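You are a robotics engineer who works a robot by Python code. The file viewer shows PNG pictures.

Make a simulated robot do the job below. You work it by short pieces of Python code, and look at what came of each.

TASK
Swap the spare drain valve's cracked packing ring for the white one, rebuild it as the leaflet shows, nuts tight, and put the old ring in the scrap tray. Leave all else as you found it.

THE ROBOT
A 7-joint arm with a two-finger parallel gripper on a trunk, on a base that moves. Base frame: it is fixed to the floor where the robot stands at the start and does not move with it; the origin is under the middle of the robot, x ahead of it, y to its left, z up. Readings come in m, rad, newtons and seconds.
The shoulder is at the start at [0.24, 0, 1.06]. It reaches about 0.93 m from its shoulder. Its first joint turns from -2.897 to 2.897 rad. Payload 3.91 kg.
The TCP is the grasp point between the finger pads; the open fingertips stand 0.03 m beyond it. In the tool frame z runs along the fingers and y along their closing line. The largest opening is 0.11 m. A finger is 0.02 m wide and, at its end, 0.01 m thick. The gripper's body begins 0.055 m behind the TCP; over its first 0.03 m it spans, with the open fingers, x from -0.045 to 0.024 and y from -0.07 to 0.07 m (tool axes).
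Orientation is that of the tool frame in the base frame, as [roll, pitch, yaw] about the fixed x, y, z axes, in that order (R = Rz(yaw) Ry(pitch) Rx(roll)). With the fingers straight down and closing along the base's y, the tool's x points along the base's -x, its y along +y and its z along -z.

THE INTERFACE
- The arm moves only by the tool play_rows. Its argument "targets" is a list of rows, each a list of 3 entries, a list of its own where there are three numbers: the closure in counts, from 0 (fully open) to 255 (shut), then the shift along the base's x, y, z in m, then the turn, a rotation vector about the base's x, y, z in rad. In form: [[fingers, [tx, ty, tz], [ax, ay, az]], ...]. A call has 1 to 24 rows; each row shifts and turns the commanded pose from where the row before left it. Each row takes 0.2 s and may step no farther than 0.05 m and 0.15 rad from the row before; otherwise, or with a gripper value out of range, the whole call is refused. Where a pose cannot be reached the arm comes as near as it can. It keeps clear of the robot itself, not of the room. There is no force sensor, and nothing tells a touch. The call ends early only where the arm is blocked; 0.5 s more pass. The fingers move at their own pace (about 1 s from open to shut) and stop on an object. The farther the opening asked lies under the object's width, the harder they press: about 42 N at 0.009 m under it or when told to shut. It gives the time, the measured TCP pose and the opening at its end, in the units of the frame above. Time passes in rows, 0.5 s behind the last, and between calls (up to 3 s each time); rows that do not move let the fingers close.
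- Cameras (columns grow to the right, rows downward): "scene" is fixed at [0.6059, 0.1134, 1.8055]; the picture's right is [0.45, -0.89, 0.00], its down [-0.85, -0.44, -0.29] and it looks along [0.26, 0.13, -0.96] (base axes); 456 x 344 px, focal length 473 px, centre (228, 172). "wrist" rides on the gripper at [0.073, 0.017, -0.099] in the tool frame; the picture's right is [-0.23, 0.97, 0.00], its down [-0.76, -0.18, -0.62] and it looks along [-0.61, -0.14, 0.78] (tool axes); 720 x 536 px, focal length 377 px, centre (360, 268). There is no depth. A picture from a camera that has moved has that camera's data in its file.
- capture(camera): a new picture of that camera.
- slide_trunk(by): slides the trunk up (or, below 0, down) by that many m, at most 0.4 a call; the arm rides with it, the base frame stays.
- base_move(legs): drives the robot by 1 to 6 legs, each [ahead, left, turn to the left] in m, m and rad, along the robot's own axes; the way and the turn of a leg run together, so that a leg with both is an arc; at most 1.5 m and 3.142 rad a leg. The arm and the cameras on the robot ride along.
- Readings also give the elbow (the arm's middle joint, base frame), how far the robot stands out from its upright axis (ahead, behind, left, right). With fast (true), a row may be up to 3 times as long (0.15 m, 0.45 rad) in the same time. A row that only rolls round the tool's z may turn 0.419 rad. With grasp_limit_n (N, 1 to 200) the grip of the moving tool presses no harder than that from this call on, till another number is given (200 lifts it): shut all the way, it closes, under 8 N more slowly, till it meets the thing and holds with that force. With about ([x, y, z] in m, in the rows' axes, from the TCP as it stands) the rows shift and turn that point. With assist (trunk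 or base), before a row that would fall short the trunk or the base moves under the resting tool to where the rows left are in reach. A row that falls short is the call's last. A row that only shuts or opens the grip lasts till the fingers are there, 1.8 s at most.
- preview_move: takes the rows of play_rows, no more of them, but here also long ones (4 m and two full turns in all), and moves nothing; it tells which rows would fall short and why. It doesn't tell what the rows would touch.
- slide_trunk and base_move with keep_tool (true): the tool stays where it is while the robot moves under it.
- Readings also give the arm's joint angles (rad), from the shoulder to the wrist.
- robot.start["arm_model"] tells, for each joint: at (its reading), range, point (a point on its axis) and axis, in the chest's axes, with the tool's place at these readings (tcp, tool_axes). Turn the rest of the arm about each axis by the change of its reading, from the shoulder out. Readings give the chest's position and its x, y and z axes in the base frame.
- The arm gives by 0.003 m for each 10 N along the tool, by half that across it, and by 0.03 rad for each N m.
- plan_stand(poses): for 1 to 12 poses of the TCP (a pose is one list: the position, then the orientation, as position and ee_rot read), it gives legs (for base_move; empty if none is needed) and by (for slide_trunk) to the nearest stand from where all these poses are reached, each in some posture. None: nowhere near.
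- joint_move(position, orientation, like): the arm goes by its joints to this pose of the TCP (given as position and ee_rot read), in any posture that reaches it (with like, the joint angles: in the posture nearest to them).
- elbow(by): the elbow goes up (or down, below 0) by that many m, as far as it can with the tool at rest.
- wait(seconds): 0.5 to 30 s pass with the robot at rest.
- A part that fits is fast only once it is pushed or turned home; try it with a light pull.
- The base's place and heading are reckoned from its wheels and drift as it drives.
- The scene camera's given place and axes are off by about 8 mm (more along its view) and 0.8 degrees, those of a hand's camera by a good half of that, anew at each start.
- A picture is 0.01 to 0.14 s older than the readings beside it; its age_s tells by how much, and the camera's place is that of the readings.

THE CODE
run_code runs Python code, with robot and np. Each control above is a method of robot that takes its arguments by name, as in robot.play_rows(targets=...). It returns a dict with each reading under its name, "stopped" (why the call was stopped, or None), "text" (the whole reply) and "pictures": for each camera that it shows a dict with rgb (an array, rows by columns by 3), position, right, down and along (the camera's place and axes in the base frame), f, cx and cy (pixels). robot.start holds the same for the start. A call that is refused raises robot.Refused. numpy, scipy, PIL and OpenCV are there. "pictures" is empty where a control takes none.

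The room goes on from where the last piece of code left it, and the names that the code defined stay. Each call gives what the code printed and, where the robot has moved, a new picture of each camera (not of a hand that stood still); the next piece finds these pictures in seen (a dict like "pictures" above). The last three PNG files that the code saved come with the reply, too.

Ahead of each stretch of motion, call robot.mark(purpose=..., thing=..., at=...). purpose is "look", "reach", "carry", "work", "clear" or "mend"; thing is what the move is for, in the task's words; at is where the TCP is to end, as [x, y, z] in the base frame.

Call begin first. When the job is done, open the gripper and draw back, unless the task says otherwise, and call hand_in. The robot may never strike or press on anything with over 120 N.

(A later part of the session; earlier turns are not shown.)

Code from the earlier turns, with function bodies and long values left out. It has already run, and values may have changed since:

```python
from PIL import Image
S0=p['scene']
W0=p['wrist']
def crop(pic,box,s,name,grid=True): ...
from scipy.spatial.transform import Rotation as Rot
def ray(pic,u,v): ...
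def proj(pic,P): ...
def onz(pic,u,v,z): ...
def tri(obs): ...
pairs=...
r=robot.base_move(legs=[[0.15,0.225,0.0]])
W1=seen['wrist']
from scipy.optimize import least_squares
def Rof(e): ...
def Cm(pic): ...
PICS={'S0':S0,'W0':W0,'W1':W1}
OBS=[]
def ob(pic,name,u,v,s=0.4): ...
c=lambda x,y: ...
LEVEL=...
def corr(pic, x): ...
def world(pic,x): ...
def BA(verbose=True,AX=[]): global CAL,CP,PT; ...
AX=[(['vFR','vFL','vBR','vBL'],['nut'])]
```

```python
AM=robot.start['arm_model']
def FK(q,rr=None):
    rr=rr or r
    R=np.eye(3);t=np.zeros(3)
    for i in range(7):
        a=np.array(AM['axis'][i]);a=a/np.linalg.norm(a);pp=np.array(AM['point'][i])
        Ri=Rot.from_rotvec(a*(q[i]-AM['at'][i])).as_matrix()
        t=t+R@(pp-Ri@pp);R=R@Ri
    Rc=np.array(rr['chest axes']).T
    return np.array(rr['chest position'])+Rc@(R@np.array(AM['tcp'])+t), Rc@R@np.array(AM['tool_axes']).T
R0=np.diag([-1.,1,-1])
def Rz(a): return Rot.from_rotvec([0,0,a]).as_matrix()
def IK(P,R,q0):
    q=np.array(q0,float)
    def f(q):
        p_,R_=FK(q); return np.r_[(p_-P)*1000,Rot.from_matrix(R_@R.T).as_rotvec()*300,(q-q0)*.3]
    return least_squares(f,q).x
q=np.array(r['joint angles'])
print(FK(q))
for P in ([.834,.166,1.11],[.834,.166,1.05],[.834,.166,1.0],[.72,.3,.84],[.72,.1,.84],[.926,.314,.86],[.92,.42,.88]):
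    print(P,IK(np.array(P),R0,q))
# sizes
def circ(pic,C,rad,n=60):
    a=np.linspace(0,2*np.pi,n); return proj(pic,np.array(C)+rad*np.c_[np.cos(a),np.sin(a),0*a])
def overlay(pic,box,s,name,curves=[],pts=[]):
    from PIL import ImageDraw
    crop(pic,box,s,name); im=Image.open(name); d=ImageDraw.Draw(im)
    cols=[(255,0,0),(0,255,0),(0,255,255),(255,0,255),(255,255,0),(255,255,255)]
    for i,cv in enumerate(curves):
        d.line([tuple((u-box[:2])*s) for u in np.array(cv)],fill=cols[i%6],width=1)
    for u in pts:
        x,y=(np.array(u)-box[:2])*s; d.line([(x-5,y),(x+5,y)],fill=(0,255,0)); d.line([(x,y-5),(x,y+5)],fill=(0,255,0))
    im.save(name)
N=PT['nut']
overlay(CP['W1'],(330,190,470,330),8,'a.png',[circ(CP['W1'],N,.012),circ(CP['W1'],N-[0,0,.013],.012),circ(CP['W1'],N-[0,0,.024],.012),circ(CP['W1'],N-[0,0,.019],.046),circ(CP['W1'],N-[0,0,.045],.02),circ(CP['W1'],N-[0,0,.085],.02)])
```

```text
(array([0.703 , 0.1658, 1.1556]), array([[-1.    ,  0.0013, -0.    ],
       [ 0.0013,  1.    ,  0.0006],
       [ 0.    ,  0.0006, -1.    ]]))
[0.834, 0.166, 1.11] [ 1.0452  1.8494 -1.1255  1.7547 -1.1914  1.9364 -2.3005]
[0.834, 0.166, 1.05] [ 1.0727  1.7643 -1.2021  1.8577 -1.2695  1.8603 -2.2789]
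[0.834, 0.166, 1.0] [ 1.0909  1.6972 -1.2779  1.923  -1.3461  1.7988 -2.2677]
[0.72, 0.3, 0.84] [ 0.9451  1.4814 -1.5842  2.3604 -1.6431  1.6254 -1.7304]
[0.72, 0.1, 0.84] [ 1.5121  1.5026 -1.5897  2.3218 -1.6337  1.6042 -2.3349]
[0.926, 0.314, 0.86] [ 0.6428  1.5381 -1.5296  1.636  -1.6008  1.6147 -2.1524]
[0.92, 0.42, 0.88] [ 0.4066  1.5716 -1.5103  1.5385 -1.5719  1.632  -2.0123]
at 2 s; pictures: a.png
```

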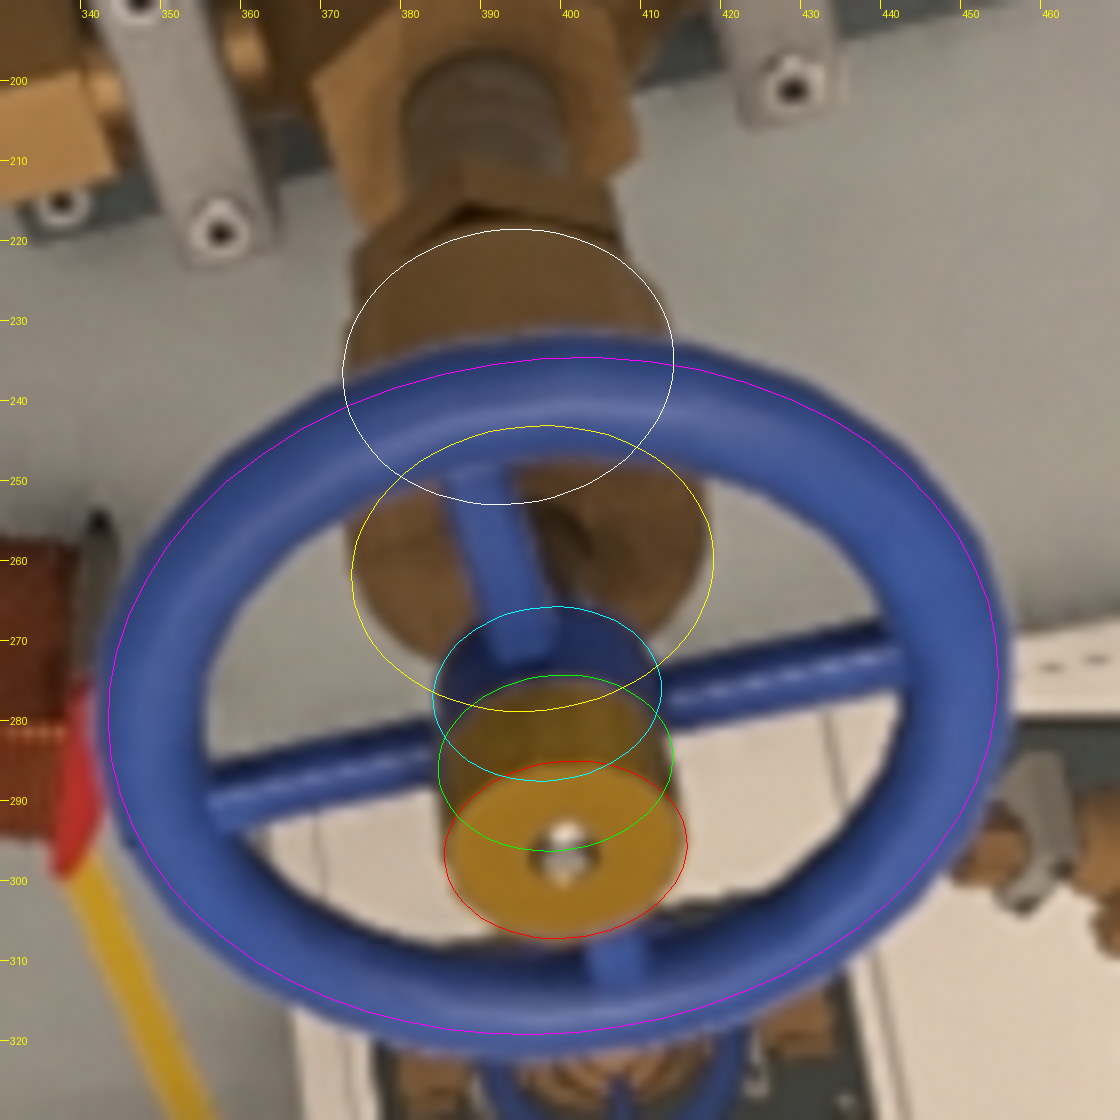

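```python
CMD={'p':np.array([.7023,.166,1.155]),'psi':-0.001,'g':0}
LOG=[]
def cnt(w): return int(round(np.clip(255*(1-w/.11),0,255)))
def psi_of(R): 
    M=R@R0.T; return np.arctan2(M[1,0]-M[0,1],M[0,0]+M[1,1])
def meas(rr):
    R=Rof(rr['ee_rot']); pf,Rf=FK(rr['joint angles'],rr)
    return np.array(rr['position']),R,pf,Rf
def play(rows,show=True,**kw):
    global r
    out=None
    for i in range(0,len(rows),24):
        ch=[[int(g),[float(a) for a in t],[float(a) for a in w]] for g,t,w in rows[i:i+24]]
        out=robot.play_rows(targets=ch,**kw)
        for g,t,w in ch: CMD['p']=CMD['p']+t; CMD['psi']+=w[2]; CMD['g']=g
        r=out
        if out['stopped']: print('STOPPED',out['text']); break
    P,R,pf,Rf=meas(r)
    e=Rot.from_matrix(R@(Rz(CMD['psi'])@R0).T).as_rotvec()
    LOG.append((dict(CMD),r))
    if show: print('t',r['time_s'],'cmd',CMD['p'],round(CMD['psi'],3),'| err mm',np.round((P-CMD['p'])*1000,1),'fk',np.round((pf-CMD['p'])*1000,1),'rot mrad',np.round(e*1000),'| w',r['grip_width'],'j7',r['joint angles'][6],'chest z',r['chest position'][2])
    return out
def ease(n):
    if n<=2: return np.arange(1,n+1)/n
    w=np.minimum(np.minimum(np.arange(n)+.7,n-np.arange(n)-.3),2.0); return np.cumsum(w)/w.sum()
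def seg(p0,a0,p1,a1,g,v=.04,w=.14,n=None):
    d=np.array(p1,float)-p0; da=a1-a0
    k=n or 1
    while True:
        s=np.diff(np.r_[0,ease(k)])
        if s.max()*np.linalg.norm(d)<=v+1e-9 and s.max()*abs(da)<=w+1e-9: break
        k+=1
    return [[g,d*x,[0,0,da*x]] for x in s]
def path(*wps):
    # wps: dict(p,psi,g,v,w,n)
    rows=[];p0=CMD['p'].copy();a0=CMD['psi'];g=CMD['g']
    for wp in wps:
        p1=np.array(wp.get('p',p0),float)+np.array(wp.get('d',[0,0,0]));a1=wp.get('psi',a0);g=wp.get('g',g)
        rows+=seg(p0,a0,p1,a1,g,wp.get('v',.04),wp.get('w',.14),wp.get('n'));p0,a0=p1,a1
    return rows
def snap(name):
    PICS[name]=robot.capture(camera='wrist')['pictures']['wrist']; RD[name]=(dict(CMD),r); return PICS[name]
RD={}
robot.mark(purpose="reach",thing="wheel nut",at=[.834,.166,1.055])
play(path(dict(p=[.834,.166,1.125],psi=-2.9,g=cnt(.07),w=.4)),fast=True)
W2=snap('W2')
```

```text
t 4.8 cmd [0.834 0.166 1.125] -2.9 | err mm [0.2 1.8 0.2] fk [ 1.6  0.3 -0. ] rot mrad [ 1.  3. -5.] | w 0.0699 j7 0.51 chest z 1.0594
at 5 s; pictures: scene, wrist
```

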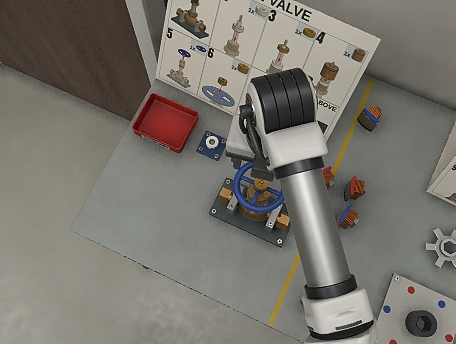

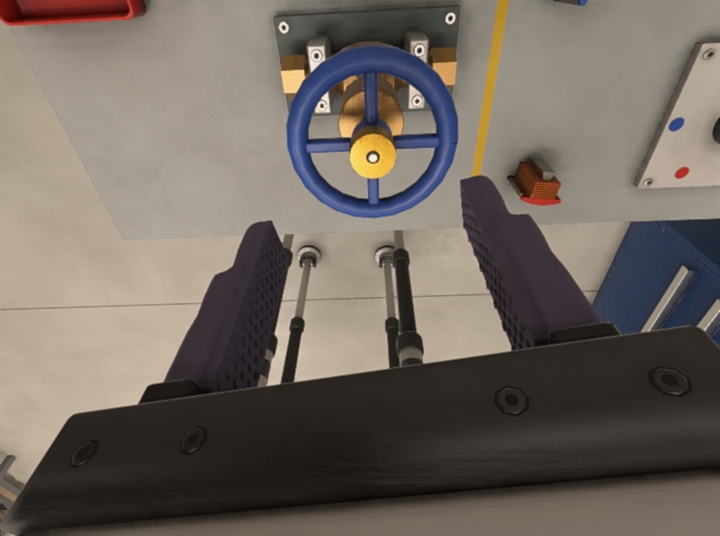

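```python
crop(W2,(270,0,470,220),6,'a.png')
crop(W2,(620,30,720,210),6,'b.png')
for n in ['nut','vFR','vFL','vBR','vBL','clamp','clampBR','clampFL','scr1','scr2','blueA','redB']: print(n,proj(corr(W2,CAL[6:12]),PT[n]))
```

```text
nut [365.2509 151.8919]
vFR [439.4754 100.1054]
vFL [291.7646 107.0427]
vBR [446.4023  15.5279]
vBL [279.0886  24.73  ]
clamp [413.2343  97.4307]
clampBR [414.5095  45.5604]
clampFL [317.1616 102.1311]
scr1 [706.1617  52.9598]
scr2 [646.6051 181.4987]
blueA [673.5895 123.3876]
redB [679.2325 171.9955]
at 5 s; pictures: a.png, b.png
```

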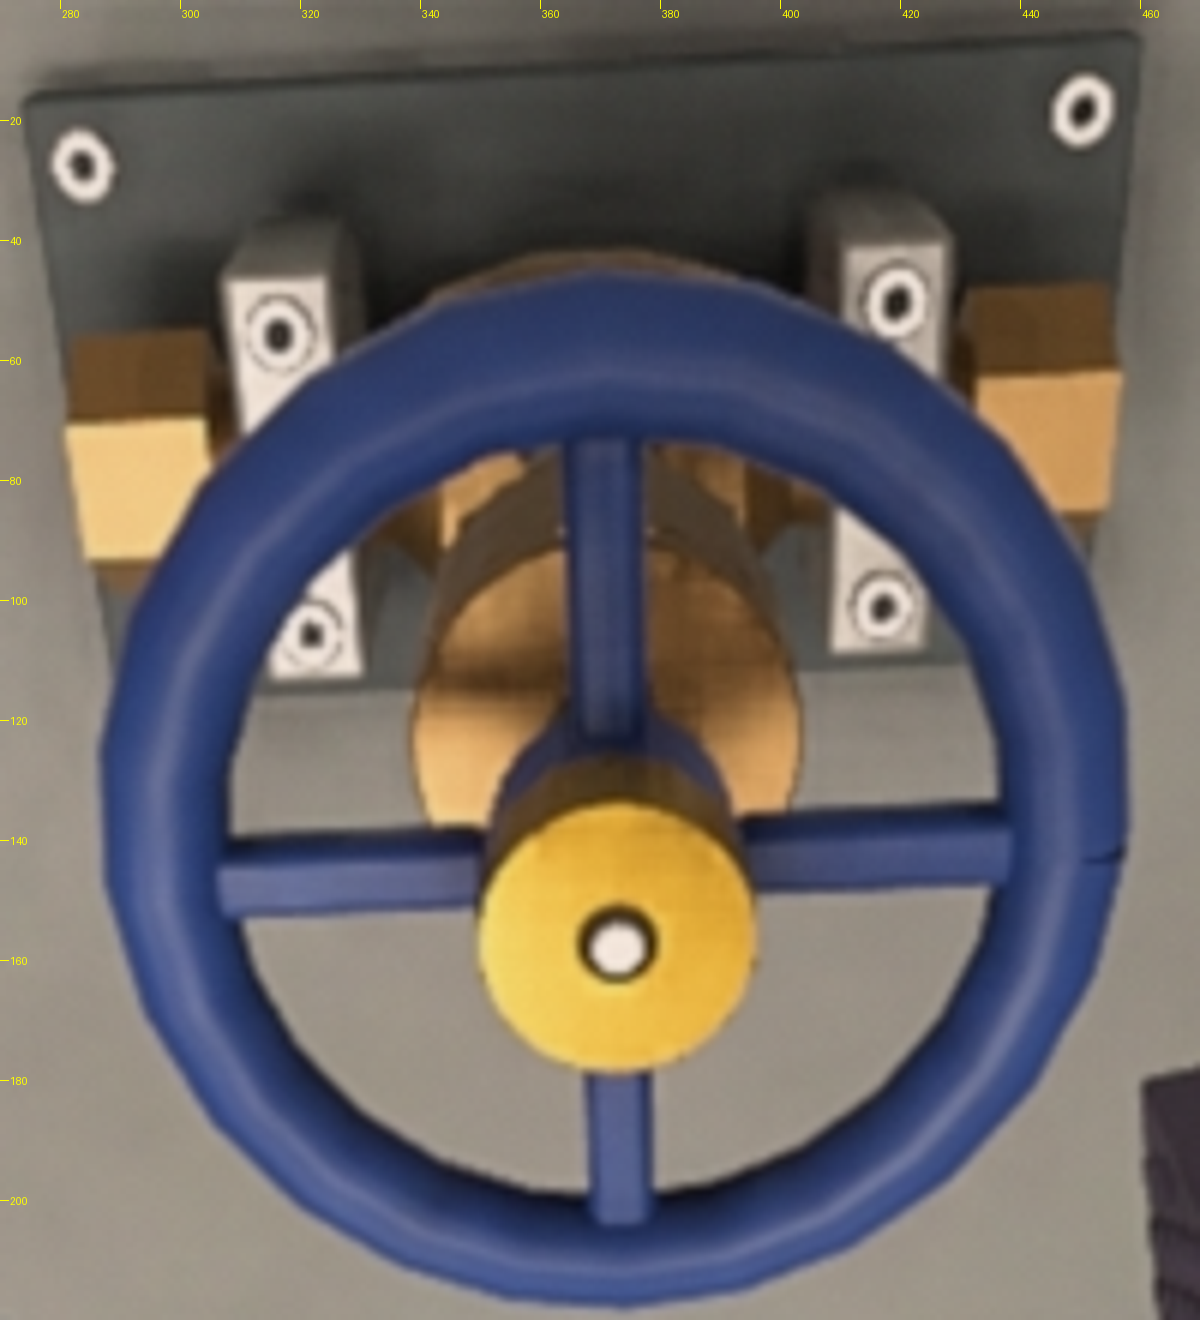

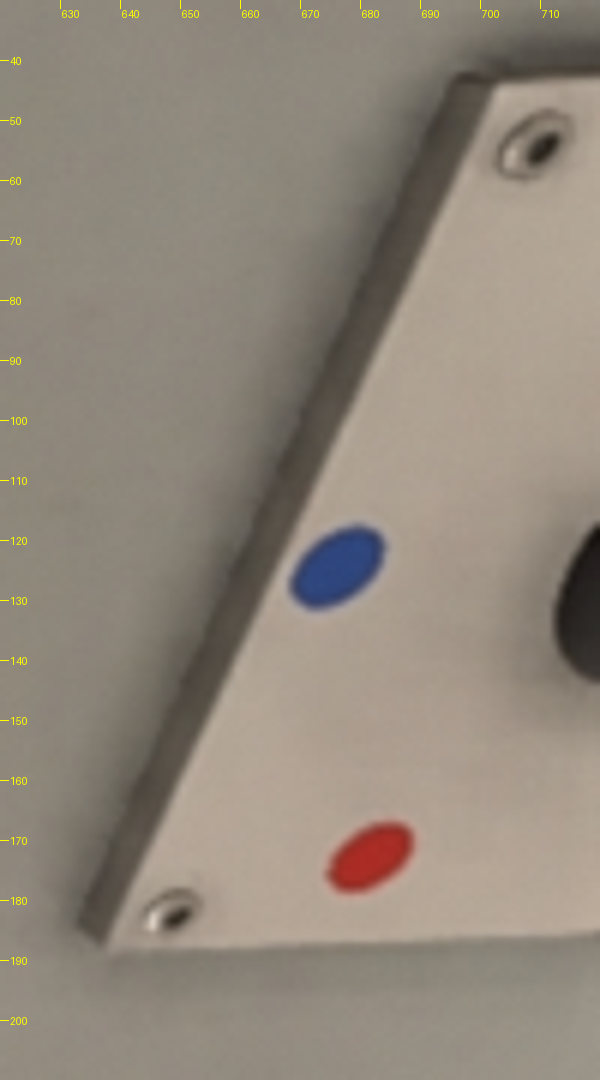

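```python
c=lambda x,y:(270+x/6,y/6)
ob('W2','vBL',*c(83,166));ob('W2','vBR',*c(1083,110));ob('W2','clampBL',*c(279,336));ob('W2','clampBR',*c(897,302));ob('W2','clampFL',*c(311,634));ob('W2','clamp',*c(882,608));ob('W2','nut',*c(618,942))
c=lambda x,y:(620+x/6,30+y/6)
ob('W2','scr1',*c(543,149));ob('W2','scr2',*c(177,916));ob('W2','blueA',*c(338,567));ob('W2','redB',*c(371,857))
AX=[(['vFR','vFL','vBR','vBL'],['nut']),(['clamp','clampBR','clampFL','clampBL'],['nut'])]
BA(AX=AX)
def toolcam():
    pic=dict(position=np.array([.073,.017,-.099]),f=376.7,cx=360.,cy=268.)
    Cs=[];Ps=[]
    for k,(cm,rr) in RD.items():
        R=Rof(rr['ee_rot']);Ps.append(R.T@(PICS[k]['position']-np.array(rr['position'])));Cs.append(R.T@Cm(PICS[k]))
    return Ps,Cs
print(toolcam())
TC=dict(position=np.array([.073,.017,-.099]),f=376.7,cx=360.,cy=268.,right=np.array([-.227,.974,0]),down=np.array([-.7605,-.1775,-.6245]),along=np.array([-.608,-.142,.781]))
tc=corr(TC,CAL[6:12])
def fing(w): return [proj(tc,[[.01,s*w/2,-.02],[.01,s*w/2,.03],[-.01,s*w/2,.03],[-.01,s*w/2,-.02]]) for s in(1,-1)]
overlay(W2,(230,150,530,330),4,'a.png',fing(.07))
overlay(W1,(180,140,620,330),3,'b.png',fing(.11))
```

```text
cost 10.672833799360816 n 78
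scene [-0.0013 -0.0005  0.0064  0.0092  0.0057 -0.0138] 
wrist [-0.0029 -0.0009 -0.0022 -0.0045 -0.0054  0.0018] [0.0009 0.0026 0.003  0.0021 0.0035 0.0042] 
odo [-0.0002  0.0014 -0.0001]
blueA [ 0.7784 -0.1624  0.8195] [0.0018 0.0036 0.006 ]
blueB [ 0.839  -0.2565  0.8196] [0.0025 0.0047 0.006 ]
blueBR [0.9446 0.295  0.8143] [0.0026 0.002  0.0065]
blueC [ 0.7272 -0.262   0.8196] [0.0024 0.0047 0.006 ]
blueFL [0.9054 0.3307 0.8143] [0.0024 0.0025 0.0065]
blueFR [0.9066 0.2932 0.8143] [0.0022 0.0019 0.0065]
clamp [0.8146 0.1199 0.8687] [0.0008 0.0007 0.0056]
clampBL [0.8504 0.2076 0.8689] [0.0011 0.0009 0.0056]
clampBR [0.8546 0.1221 0.869 ] [0.0011 0.0008 0.0056]
clampFL [0.8106 0.2056 0.8689] [0.0007 0.0008 0.0056]
nut [0.8326 0.1638 1.0369] [0.0009 0.0005 0.0043]
redA [ 0.836  -0.1921  0.8196] [0.0022 0.0039 0.006 ]
redB [ 0.724  -0.1973  0.8195] [0.002 0.004 0.006]
ring [0.9238 0.312  0.8363] [0.003  0.0024 0.0072]
scr1 [ 0.8437 -0.1585  0.8212] [0.002  0.0036 0.006 ]
scr2 [ 0.7128 -0.1645  0.8213] [0.0019 0.0036 0.006 ]
vBL [0.8648 0.241  0.8199] [0.0013 0.0012 0.0061]
vBR [0.8721 0.09   0.8199] [0.0013 0.0011 0.0061]
vFL [0.7931 0.2376 0.8199] [0.0008 0.001  0.0061]
vFR [0.8003 0.0866 0.8199] [0.0008 0.001  0.0061]
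([array([ 0.0719,  0.0183, -0.0987])], [array([[-0.2292, -0.7612, -0.6066],
       [ 0.9734, -0.1791, -0.1432],
       [ 0.0002, -0.6232,  0.7821]])])
at 5 s; pictures: a.png, b.png
```

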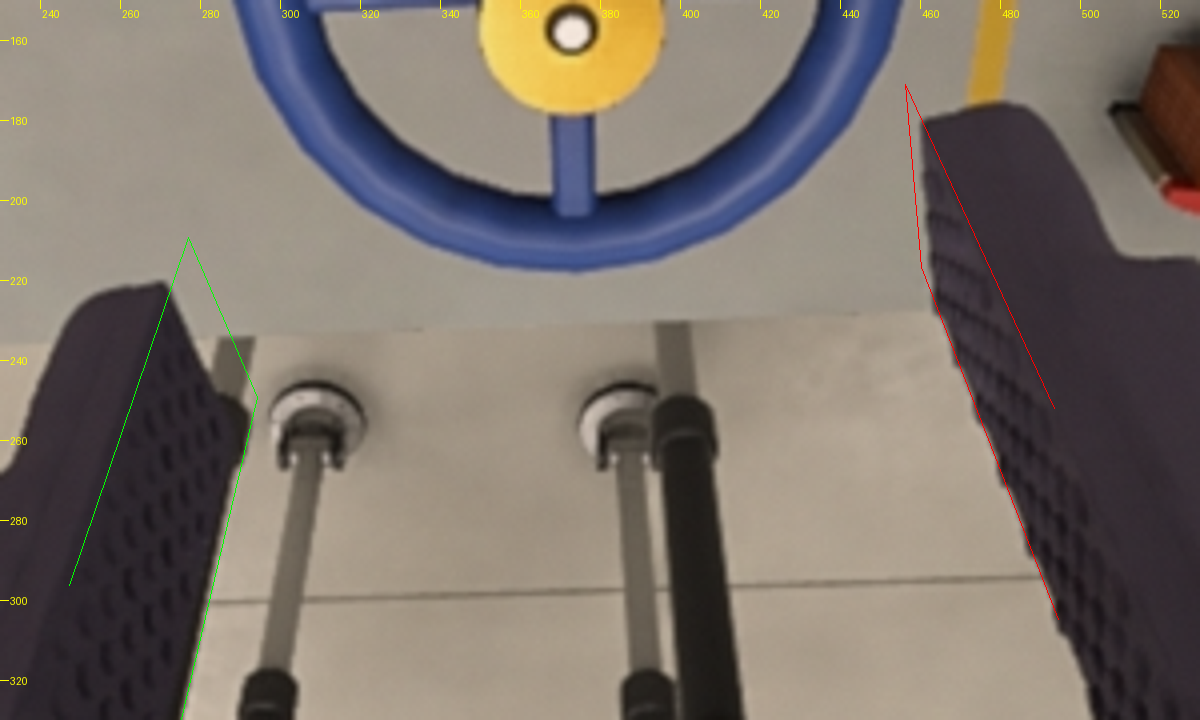

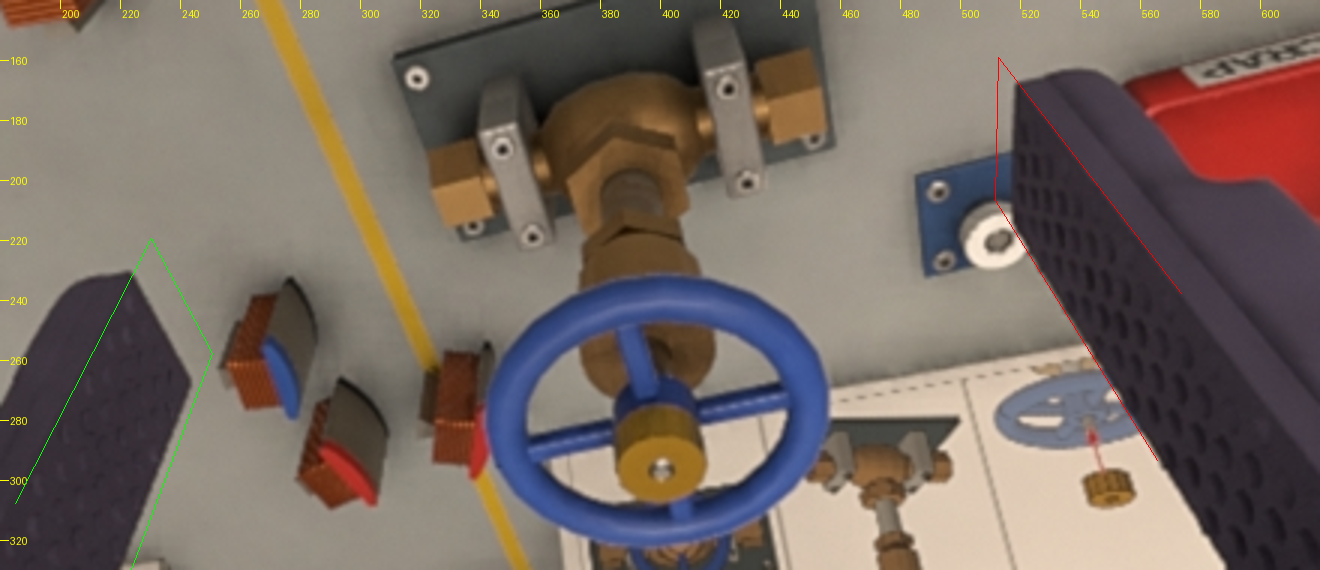

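```python
def cropg(pic,box,s,name,gam=.55):
    q=dict(pic); q['rgb']=(255*(pic['rgb']/255.)**gam).astype(np.uint8); crop(q,box,s,name)
def multi(items,name):
    ims=[]
    for pic,box,s in items:
        cropg(pic,box,s,'_t.png'); ims.append(Image.open('_t.png').copy())
    W=sum(i.width for i in ims);H=max(i.height for i in ims);o=Image.new('RGB',(W,H));x=0
    for i in ims:o.paste(i,(x,0));x+=i.width
    o.save(name); import os; os.remove('_t.png')
multi([(W1,(205,215,255,285),12),(W0,(500,155,550,225),12)],'a.png')
multi([(W2,(255,205,305,275),12),(W2,(445,165,495,235),12)],'b.png')
```

```text
at 5 s; pictures: a.png, b.png
```

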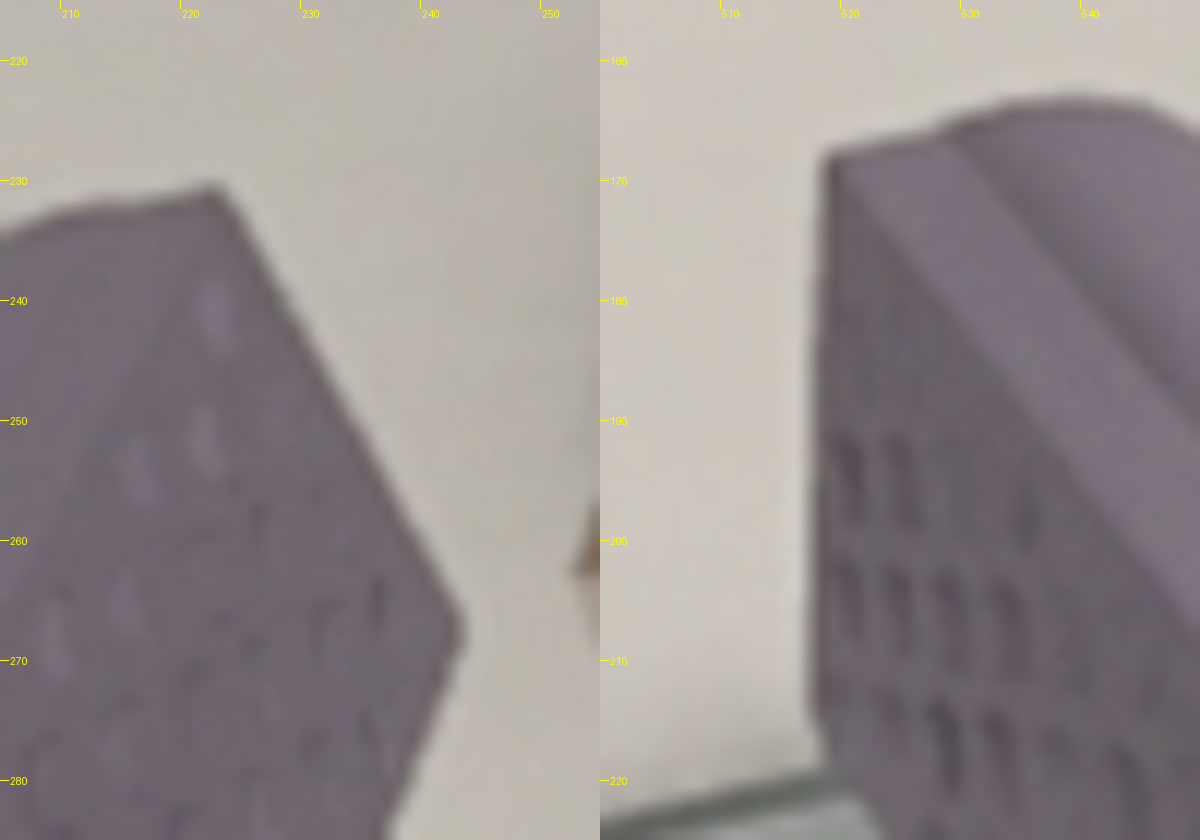

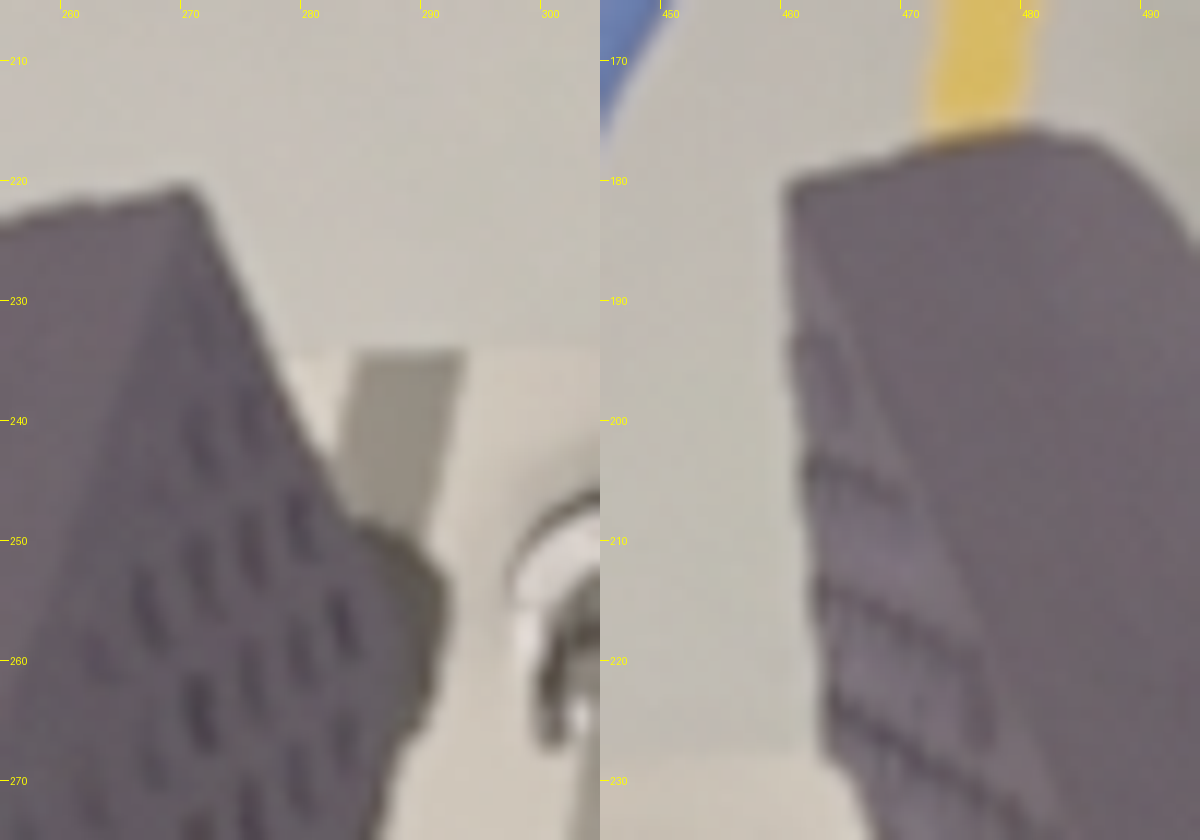

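```python
FO=[(1,-1,.11,223.5,230.0),(-1,-1,.11,244.2,267.5),(1,1,.11,518.4,167.4),(-1,1,.11,517.3,215.0),(1,-1,.0699,271.2,220.0),(1,1,.0699,460.1,179.9),(-1,1,.0699,463.2,226.5)]
def fres(x,tc): return np.concatenate([proj(tc,[x[0]+sx*x[3],x[1]+sy*(w/2+x[4]),x[2]])-[u,v] for sx,sy,w,u,v in FO])
s=least_squares(lambda x:np.r_[fres(x,tc),x[4]*2000],[0,0,.03,.01,0],x_scale=.001);print(s.x,s.fun)
```

```text
[ 0.0004 -0.0006  0.0224  0.0097  0.0002] [-0.3789 -0.1338 -0.0017  0.4339  0.2756  0.2483  0.066   0.3479  0.5305 -0.3667 -0.4834  0.181  -0.0073 -0.7235  0.4821]
at 5 s; pictures: none, as the robot has not moved
```

```python
AXP=np.array([.8322,.1634])
play(path(dict(p=[*AXP,1.075],psi=-5.0,g=cnt(.044),w=.4)),fast=True)
W3=snap('W3')
w3=corr(W3,CAL[6:12]);N=PT['nut']
overlay(w3,(270,80,470,280),6,'a.png',[circ(w3,N,.012),circ(w3,N-[0,0,.013],.012)],[proj(w3,PT[n]) for n in PT])
```

```text
t 6.6 cmd [0.8322 0.1634 1.075 ] -5.0 | err mm [2.  0.7 0.3] fk [1.4 1.7 0.2] rot mrad [-4. -3. -6.] | w 0.0442 j7 2.615 chest z 1.0611
at 7 s; pictures: scene, wrist, a.png
```

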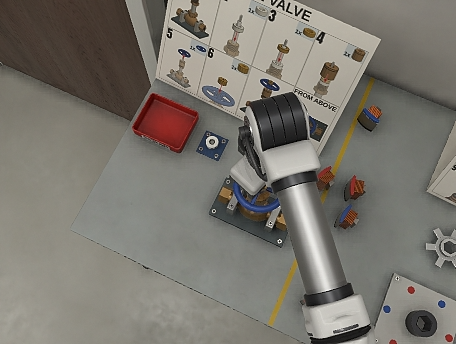

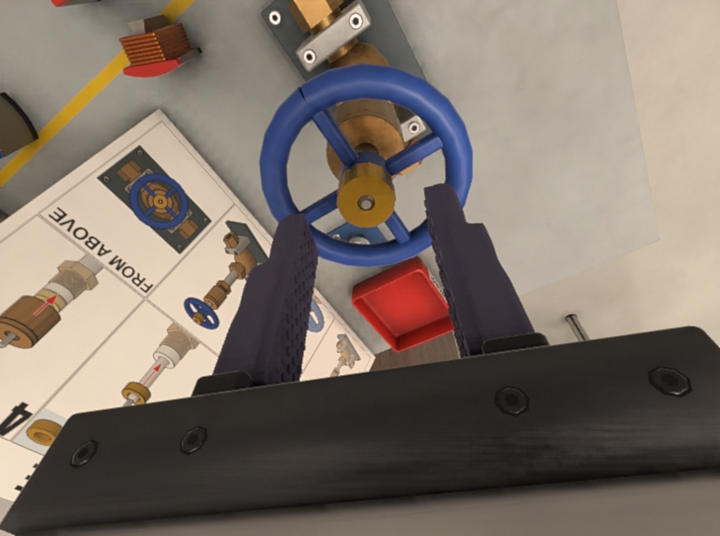

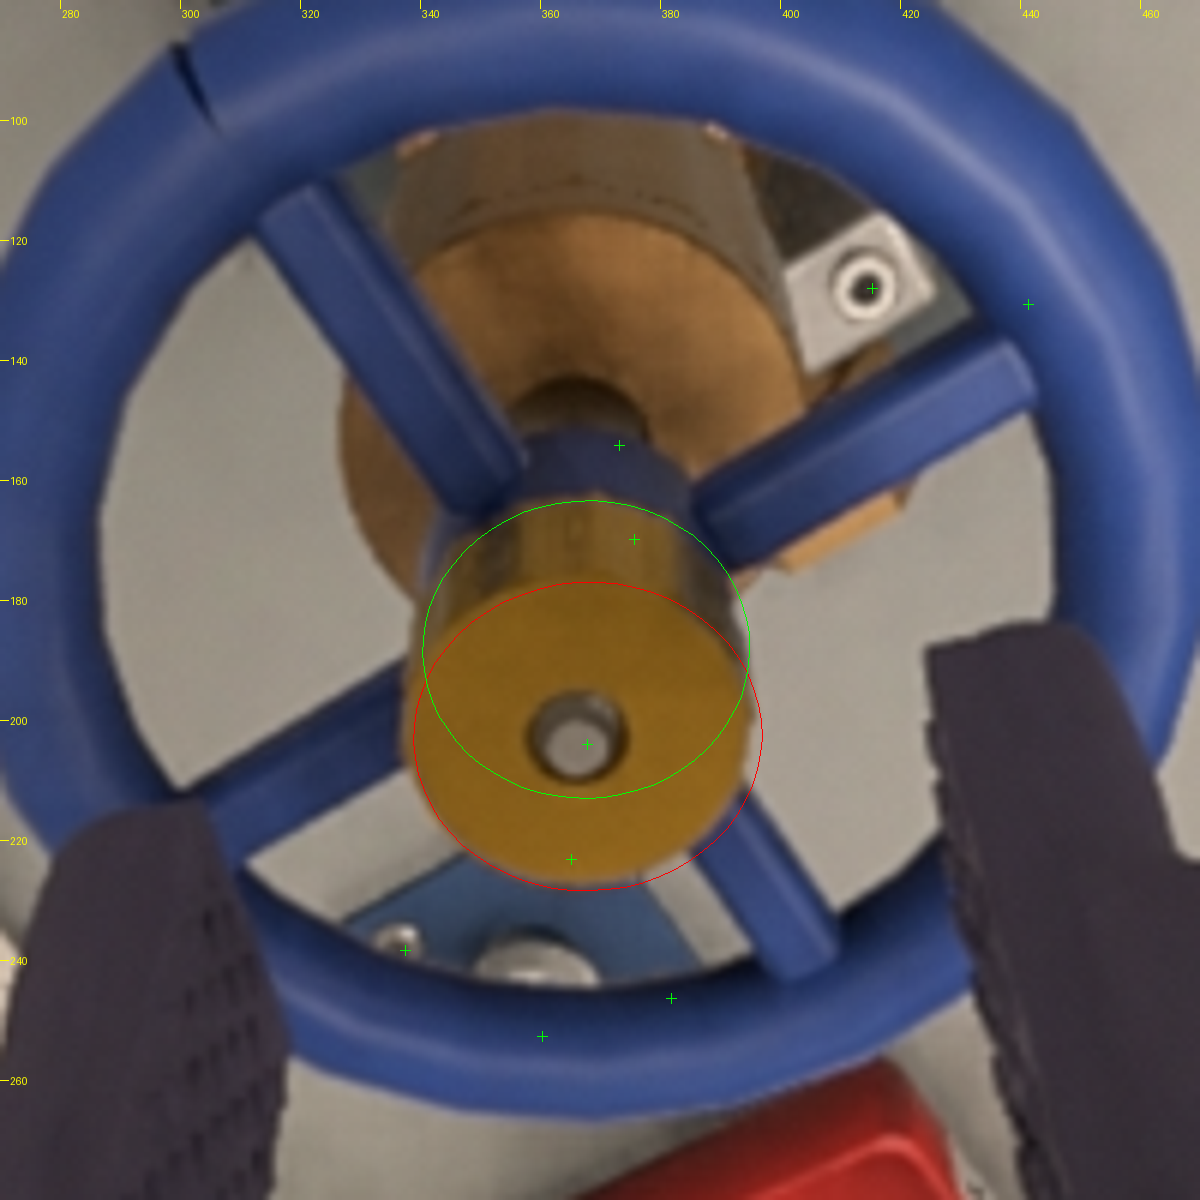

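```python
crop(W3,(260,0,400,80),8,'a.png')
Image.fromarray(W3['rgb']).crop((0,100,380,480)).rotate(-140,Image.BICUBIC,expand=False).resize((1330,1330),Image.BICUBIC).save('b.png')
```

```text
at 7 s; pictures: a.png, b.png
```

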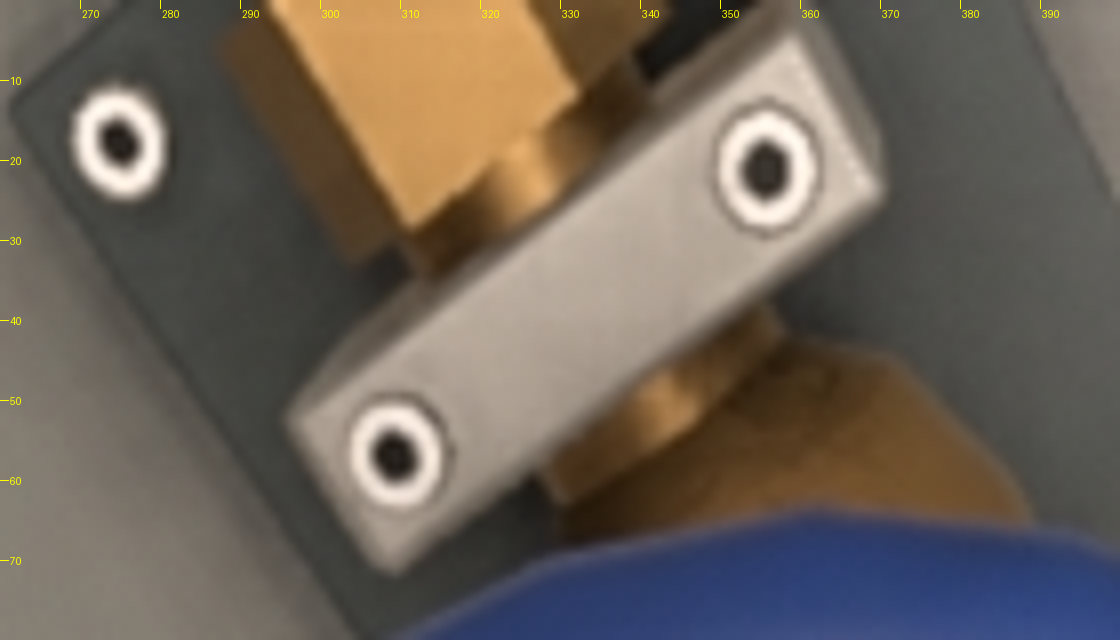

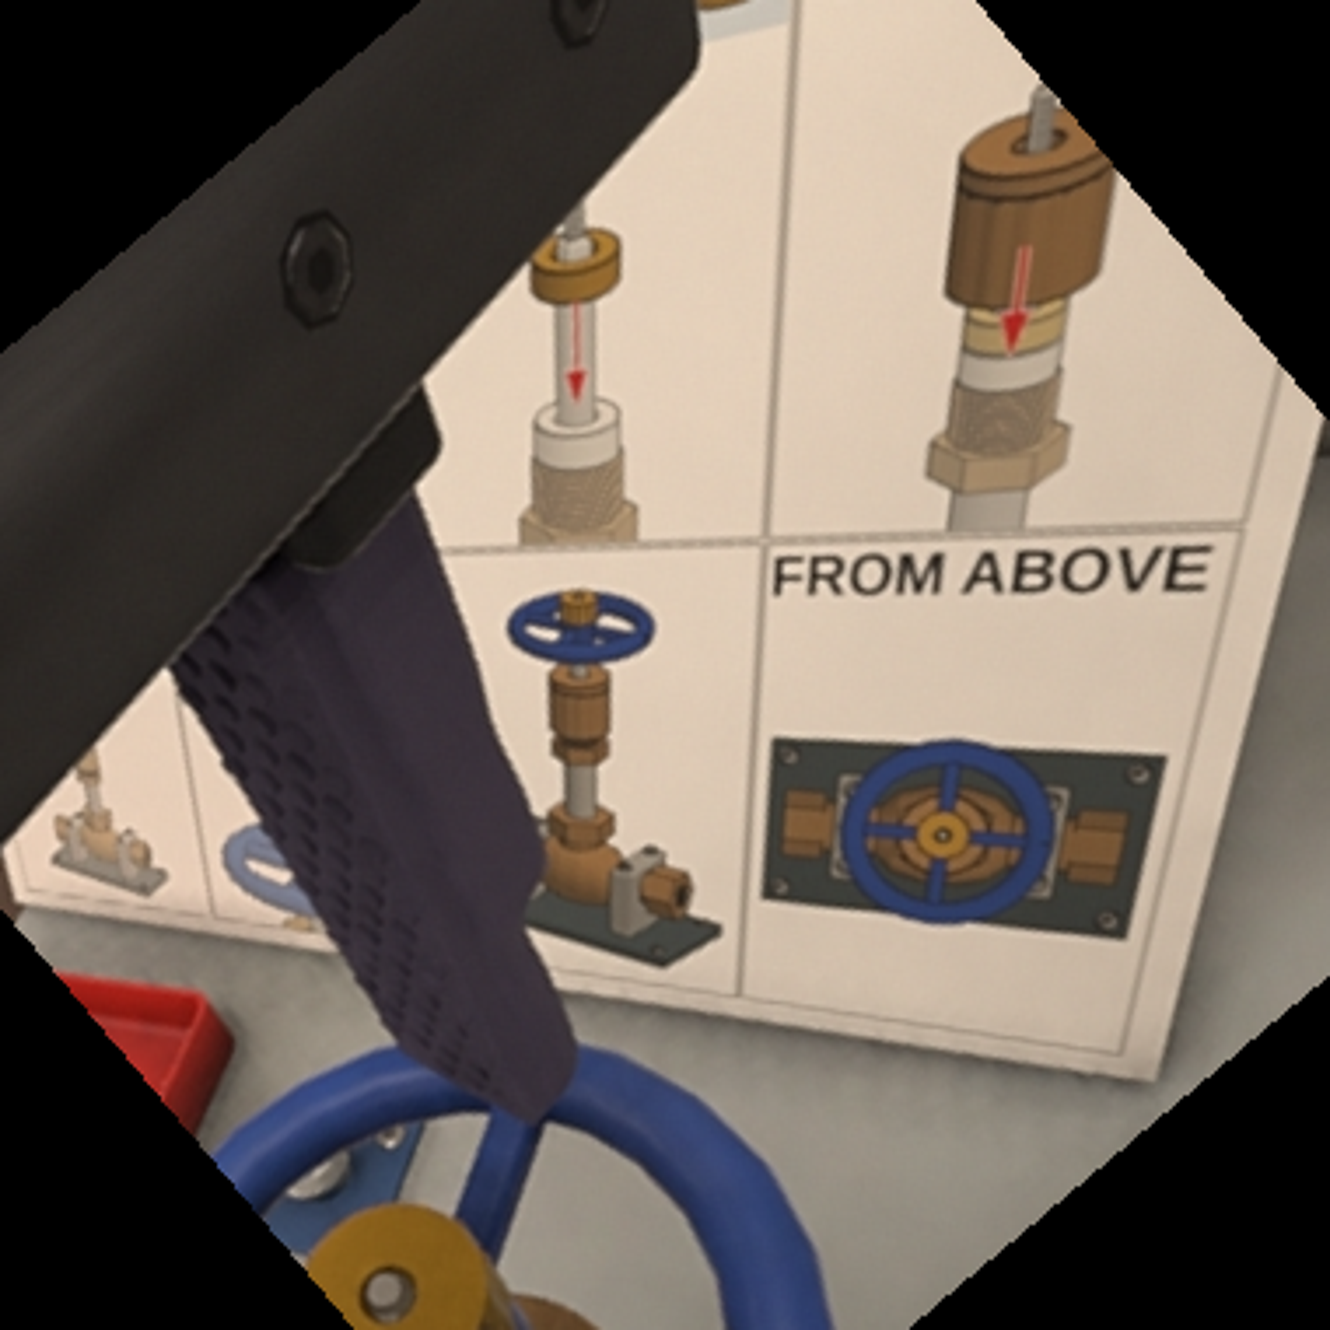

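```python
c=lambda x,y:(260+x/8,y/8)
ob('W3','vBR',*c(119,143));ob('W3','clampBR',*c(395,454));ob('W3','clamp',*c(767,169))
c=lambda x,y:(270+x/6,80+y/6)
ob('W3','nut',*c(578,737));ob('W3','clampFL',*c(864,288));ob('W3','blueBR',*c(398,945),.8)
FO.append((1,1,.0442,*c(924,648)));FO.append((1,-1,.0442,*c(203,797)))
U,_,Vt=np.linalg.svd(Cm(TC));TC['right'],TC['down'],TC['along']=(U@Vt).T
def fuse(pic,rr):
    R=Rof(rr['ee_rot']);P=np.array(rr['position']);pf,Rf=FK(rr['joint angles'],rr)
    U,_,Vt=np.linalg.svd(Cm(pic));Rc=U@Vt@Cm(TC).T;Pc=pic['position']-Rc@TC['position']
    Rm=Rot.from_matrix([R,Rc,Rf]).mean().as_matrix();Pm=(P+Pc+pf)/3
    q=dict(pic);q['position']=Pm+Rm@TC['position'];q['right'],q['down'],q['along']=(Rm@Cm(TC)).T;q['P']=Pm;q['R']=Rm
    return q
r1=dict(robot.start);r1.update({'position':[0.7025,0.166,1.1542],'ee_rot':[-3.141,0.001,3.137],'chest position':[0.2902,0.2214,1.0605],'chest axes':[[1.0,-0.0026,0.0003],[0.0026,1.0,0.0005],[-0.0003,-0.0005,1.0]]})
RAW=dict(PICS)
PICS['W0']=fuse(RAW['W0'],robot.start);PICS['W1']=fuse(RAW['W1'],r1)
for k in('W2','W3'): PICS[k]=fuse(RAW[k],RD[k][1]); print(k,PICS[k]['P']-RD[k][0]['p'],Rot.from_matrix(PICS[k]['R']@(Rz(RD[k][0]['psi'])@R0).T).as_rotvec())
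def snap(name):
    RAW[name]=robot.capture(camera='wrist')['pictures']['wrist']; RD[name]=(dict(CMD),r); PICS[name]=fuse(RAW[name],r)
    q=corr(PICS[name],CAL[6:12]); print(name,'fused-cmd mm',np.round((q['P']-CMD['p'])*1000,1),'mrad',np.round(Rot.from_matrix(q['R']@(Rz(CMD['psi'])@R0).T).as_rotvec()*1000)); return q
def BA(verbose=True):
    global CAL,PT,CP,FG,tc
    names=sorted({o[1] for o in OBS}); names=[n for n in names if sum(o[1]==n for o in OBS)>1]
    wp=[k for k in PICS if k[0]=='W' and any(o[0]==k for o in OBS)]
    P0=np.array([tri([(PICS[o[0]],o[2],o[3]) for o in OBS if o[1]==n])[0] for n in names])
    o0=20;o1=o0+6*len(wp)
    def unpack(x):
        cams={'S0':world(corr(PICS['S0'],x[0:6]),x[12:15])}
        for j,k in enumerate(wp):
            i=o0+6*j; cams[k]=corr(PICS[k],x[6:12]+x[i:i+6])
            if k=='W0': cams[k]=world(cams[k],x[12:15])
        return cams,dict(zip(names,x[o1:].reshape(-1,3)))
    def res(x):
        cams,P=unpack(x); R=[]
        for k,n,u,v,s in OBS:
            if n in P: R+=list((proj(cams[k],P[n])-[u,v])/s)
        R+=list(x[0:6]/[.006,.006,.012,.01,.01,.01])+list(x[6:12]/[.003,.003,.004,.006,.006,.006])+list(x[12:15]/[.006,.006,.008])
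        R+=list((x[o0:o1].reshape(-1,6)/[.0005,.0005,.0005,.0013,.0013,.0013]).ravel())
        R+=list(fres(x[15:20],corr(TC,x[6:12]))/.4)+list((x[15:20]-[0,0,.028,.01,0])/[.0002,.0002,.003,.0004,.0003])
        for L in LEVEL:
            z=np.array([P[n][2] for n in L if n in P]); R+=list((z-z.mean())/.0003)
        for L,Q in AX:
            for n in Q: R+=list((P[n][:2]-np.mean([P[m][:2] for m in L],0))/.0003)
        return np.array(R)
    x0=np.r_[np.zeros(15),[0,0,.025,.01,0],np.zeros(6*len(wp)),P0.ravel()]
    s=least_squares(res,x0,x_scale=0.001,loss='soft_l1',f_scale=2)
    CP,PT=unpack(s.x); CAL=s.x[:15];FG=s.x[15:20];tc=corr(TC,CAL[6:12])
    sd=np.sqrt(np.diag(np.linalg.inv(s.jac.T@s.jac)))
    print('cost',s.cost,'n',len(s.fun)-len(s.x)); print('wrist',CAL[6:12],sd[6:12],'\nfinger',FG)
    for i,n in enumerate(names):
        if verbose and n[:3] not in('red','scr') and n not in('blueA','blueB','blueC'): print(n,PT[n],sd[o1+3*i:][:3])
    for k,n,u,v,sg in OBS:
        if n in PT:
            e=proj(CP[k],PT[n])-[u,v]
            if np.abs(e).max()>2*sg: print('big',k,n,e)
BA()
```

```text
W2 [0.0004 0.0008 0.    ] [ 0.0011  0.0031 -0.0064]
W3 [0.001  0.0009 0.0001] [-0.0025 -0.0029 -0.0063]
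cost 18.92624555574196 n 108
wrist [-0.0024 -0.0027 -0.0001 -0.0037 -0.0051  0.002 ] [0.0003 0.0015 0.0019 0.0017 0.0013 0.0011] 
finger [ 0.     -0.      0.0259  0.0098  0.0005]
blueBR [0.9459 0.295  0.8106] [0.0013 0.001  0.0036]
blueFL [0.9067 0.3311 0.8106] [0.0014 0.0014 0.0036]
blueFR [0.9079 0.2933 0.8106] [0.0012 0.001  0.0036]
clamp [0.8155 0.12   0.8657] [0.0004 0.0005 0.003 ]
clampBL [0.8513 0.2077 0.8659] [0.0005 0.0005 0.003 ]
clampBR [0.8555 0.1219 0.8659] [0.0005 0.0005 0.003 ]
clampFL [0.8117 0.2057 0.8658] [0.0005 0.0005 0.003 ]
nut [0.8335 0.1638 1.034 ] [0.0004 0.0004 0.0025]
ring [0.9251 0.3122 0.8327] [0.0023 0.0015 0.0051]
vBL [0.8657 0.2411 0.8167] [0.0006 0.0006 0.0032]
vBR [0.873  0.0899 0.8167] [0.0006 0.0006 0.0032]
vFL [0.7941 0.2377 0.8167] [0.0006 0.0006 0.0032]
vFR [0.8012 0.0866 0.8167] [0.0006 0.0006 0.0032]
big W0 clamp [0.9395 0.5106]
at 7 s; pictures: none, as the robot has not moved
```

```python
CMD['p']=CMD['p']+[.0007,.0008,0];CMD['psi']-=.005
AXP=PT['nut'][:2].copy();ZN=PT['nut'][2]
def cz(z,xy=None): return np.r_[AXP if xy is None else xy,z]
# spoke corner points seen in W2 and W3
c2=lambda x,y:(270+x/6,y/6);c3=lambda x,y:(270+x/6,80+y/6)
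print('rim seam',tri([(CP['W2'],*c2(1085,861)),(CP['W3'],*c3(218,130))]))
def wheelcurves(pic,zr,Rr,rr_):
    return [circ(pic,cz(zr+rr_*np.sin(a)),Rr+rr_*np.cos(a)) for a in np.linspace(0,2*np.pi,12,endpoint=False)]
import cv2
def fit_wheel():
    data=[]
    for k in('W1','W2','W3'):
        im=CP[k]['rgb'].astype(float); m=((im[...,2]-im[...,0])>18)&((im[...,2]-im[...,1])>12)
        n,l=cv2.connectedComponents(m.astype(np.uint8)); u=proj(CP[k],cz(1.015)+[0.042,0,0]).astype(int)
        data.append(l==l[u[1],u[0]])
    return data
M=fit_wheel()
def tor_d(pic,uv,x):
    out=[];a=np.linspace(0,2*np.pi,720);Q=np.c_[x[0]+x[3]*np.cos(a),x[1]+x[3]*np.sin(a),x[2]+0*a]
    for u,v in uv:
        o,d=ray(pic,u,v);w=Q-o;out.append(np.linalg.norm(w-np.outer(w@d,d),axis=1).min()-x[4])
    return np.array(out)
E=[]
for m in M:
    cs,_=cv2.findContours(m.astype(np.uint8),cv2.RETR_LIST,cv2.CHAIN_APPROX_NONE);E.append(np.concatenate([c_[:,0] for c_ in cs if len(c_)>30])[::4]+.5)
s=least_squares(lambda x:np.concatenate([tor_d(CP[k],e,x) for k,e in zip(('W1','W2','W3'),E)])*1000,[*AXP,1.015,.041,.006],x_scale=.001,loss='cauchy',f_scale=.4);print('torus',s.x)
for k,box,sc,nm in(('W1',(350,200,450,320),9,'a.png'),('W3',(300,90,440,240),8,'b.png')):
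    w=CP[k];overlay(w,box,sc,nm,[circ(w,cz(ZN),.012),circ(w,cz(ZN-.013),.012),circ(w,cz(ZN-.025),.012),circ(w,cz(ZN-.045),.02),circ(w,cz(ZN-.085),.02)])
```

```text
rim seam (array([0.8355, 0.1211, 1.02  ]), array([0.0001, 0.0001]))
torus [0.8334 0.1637 1.0154 0.0417 0.0056]
at 7 s; pictures: a.png, b.png
```

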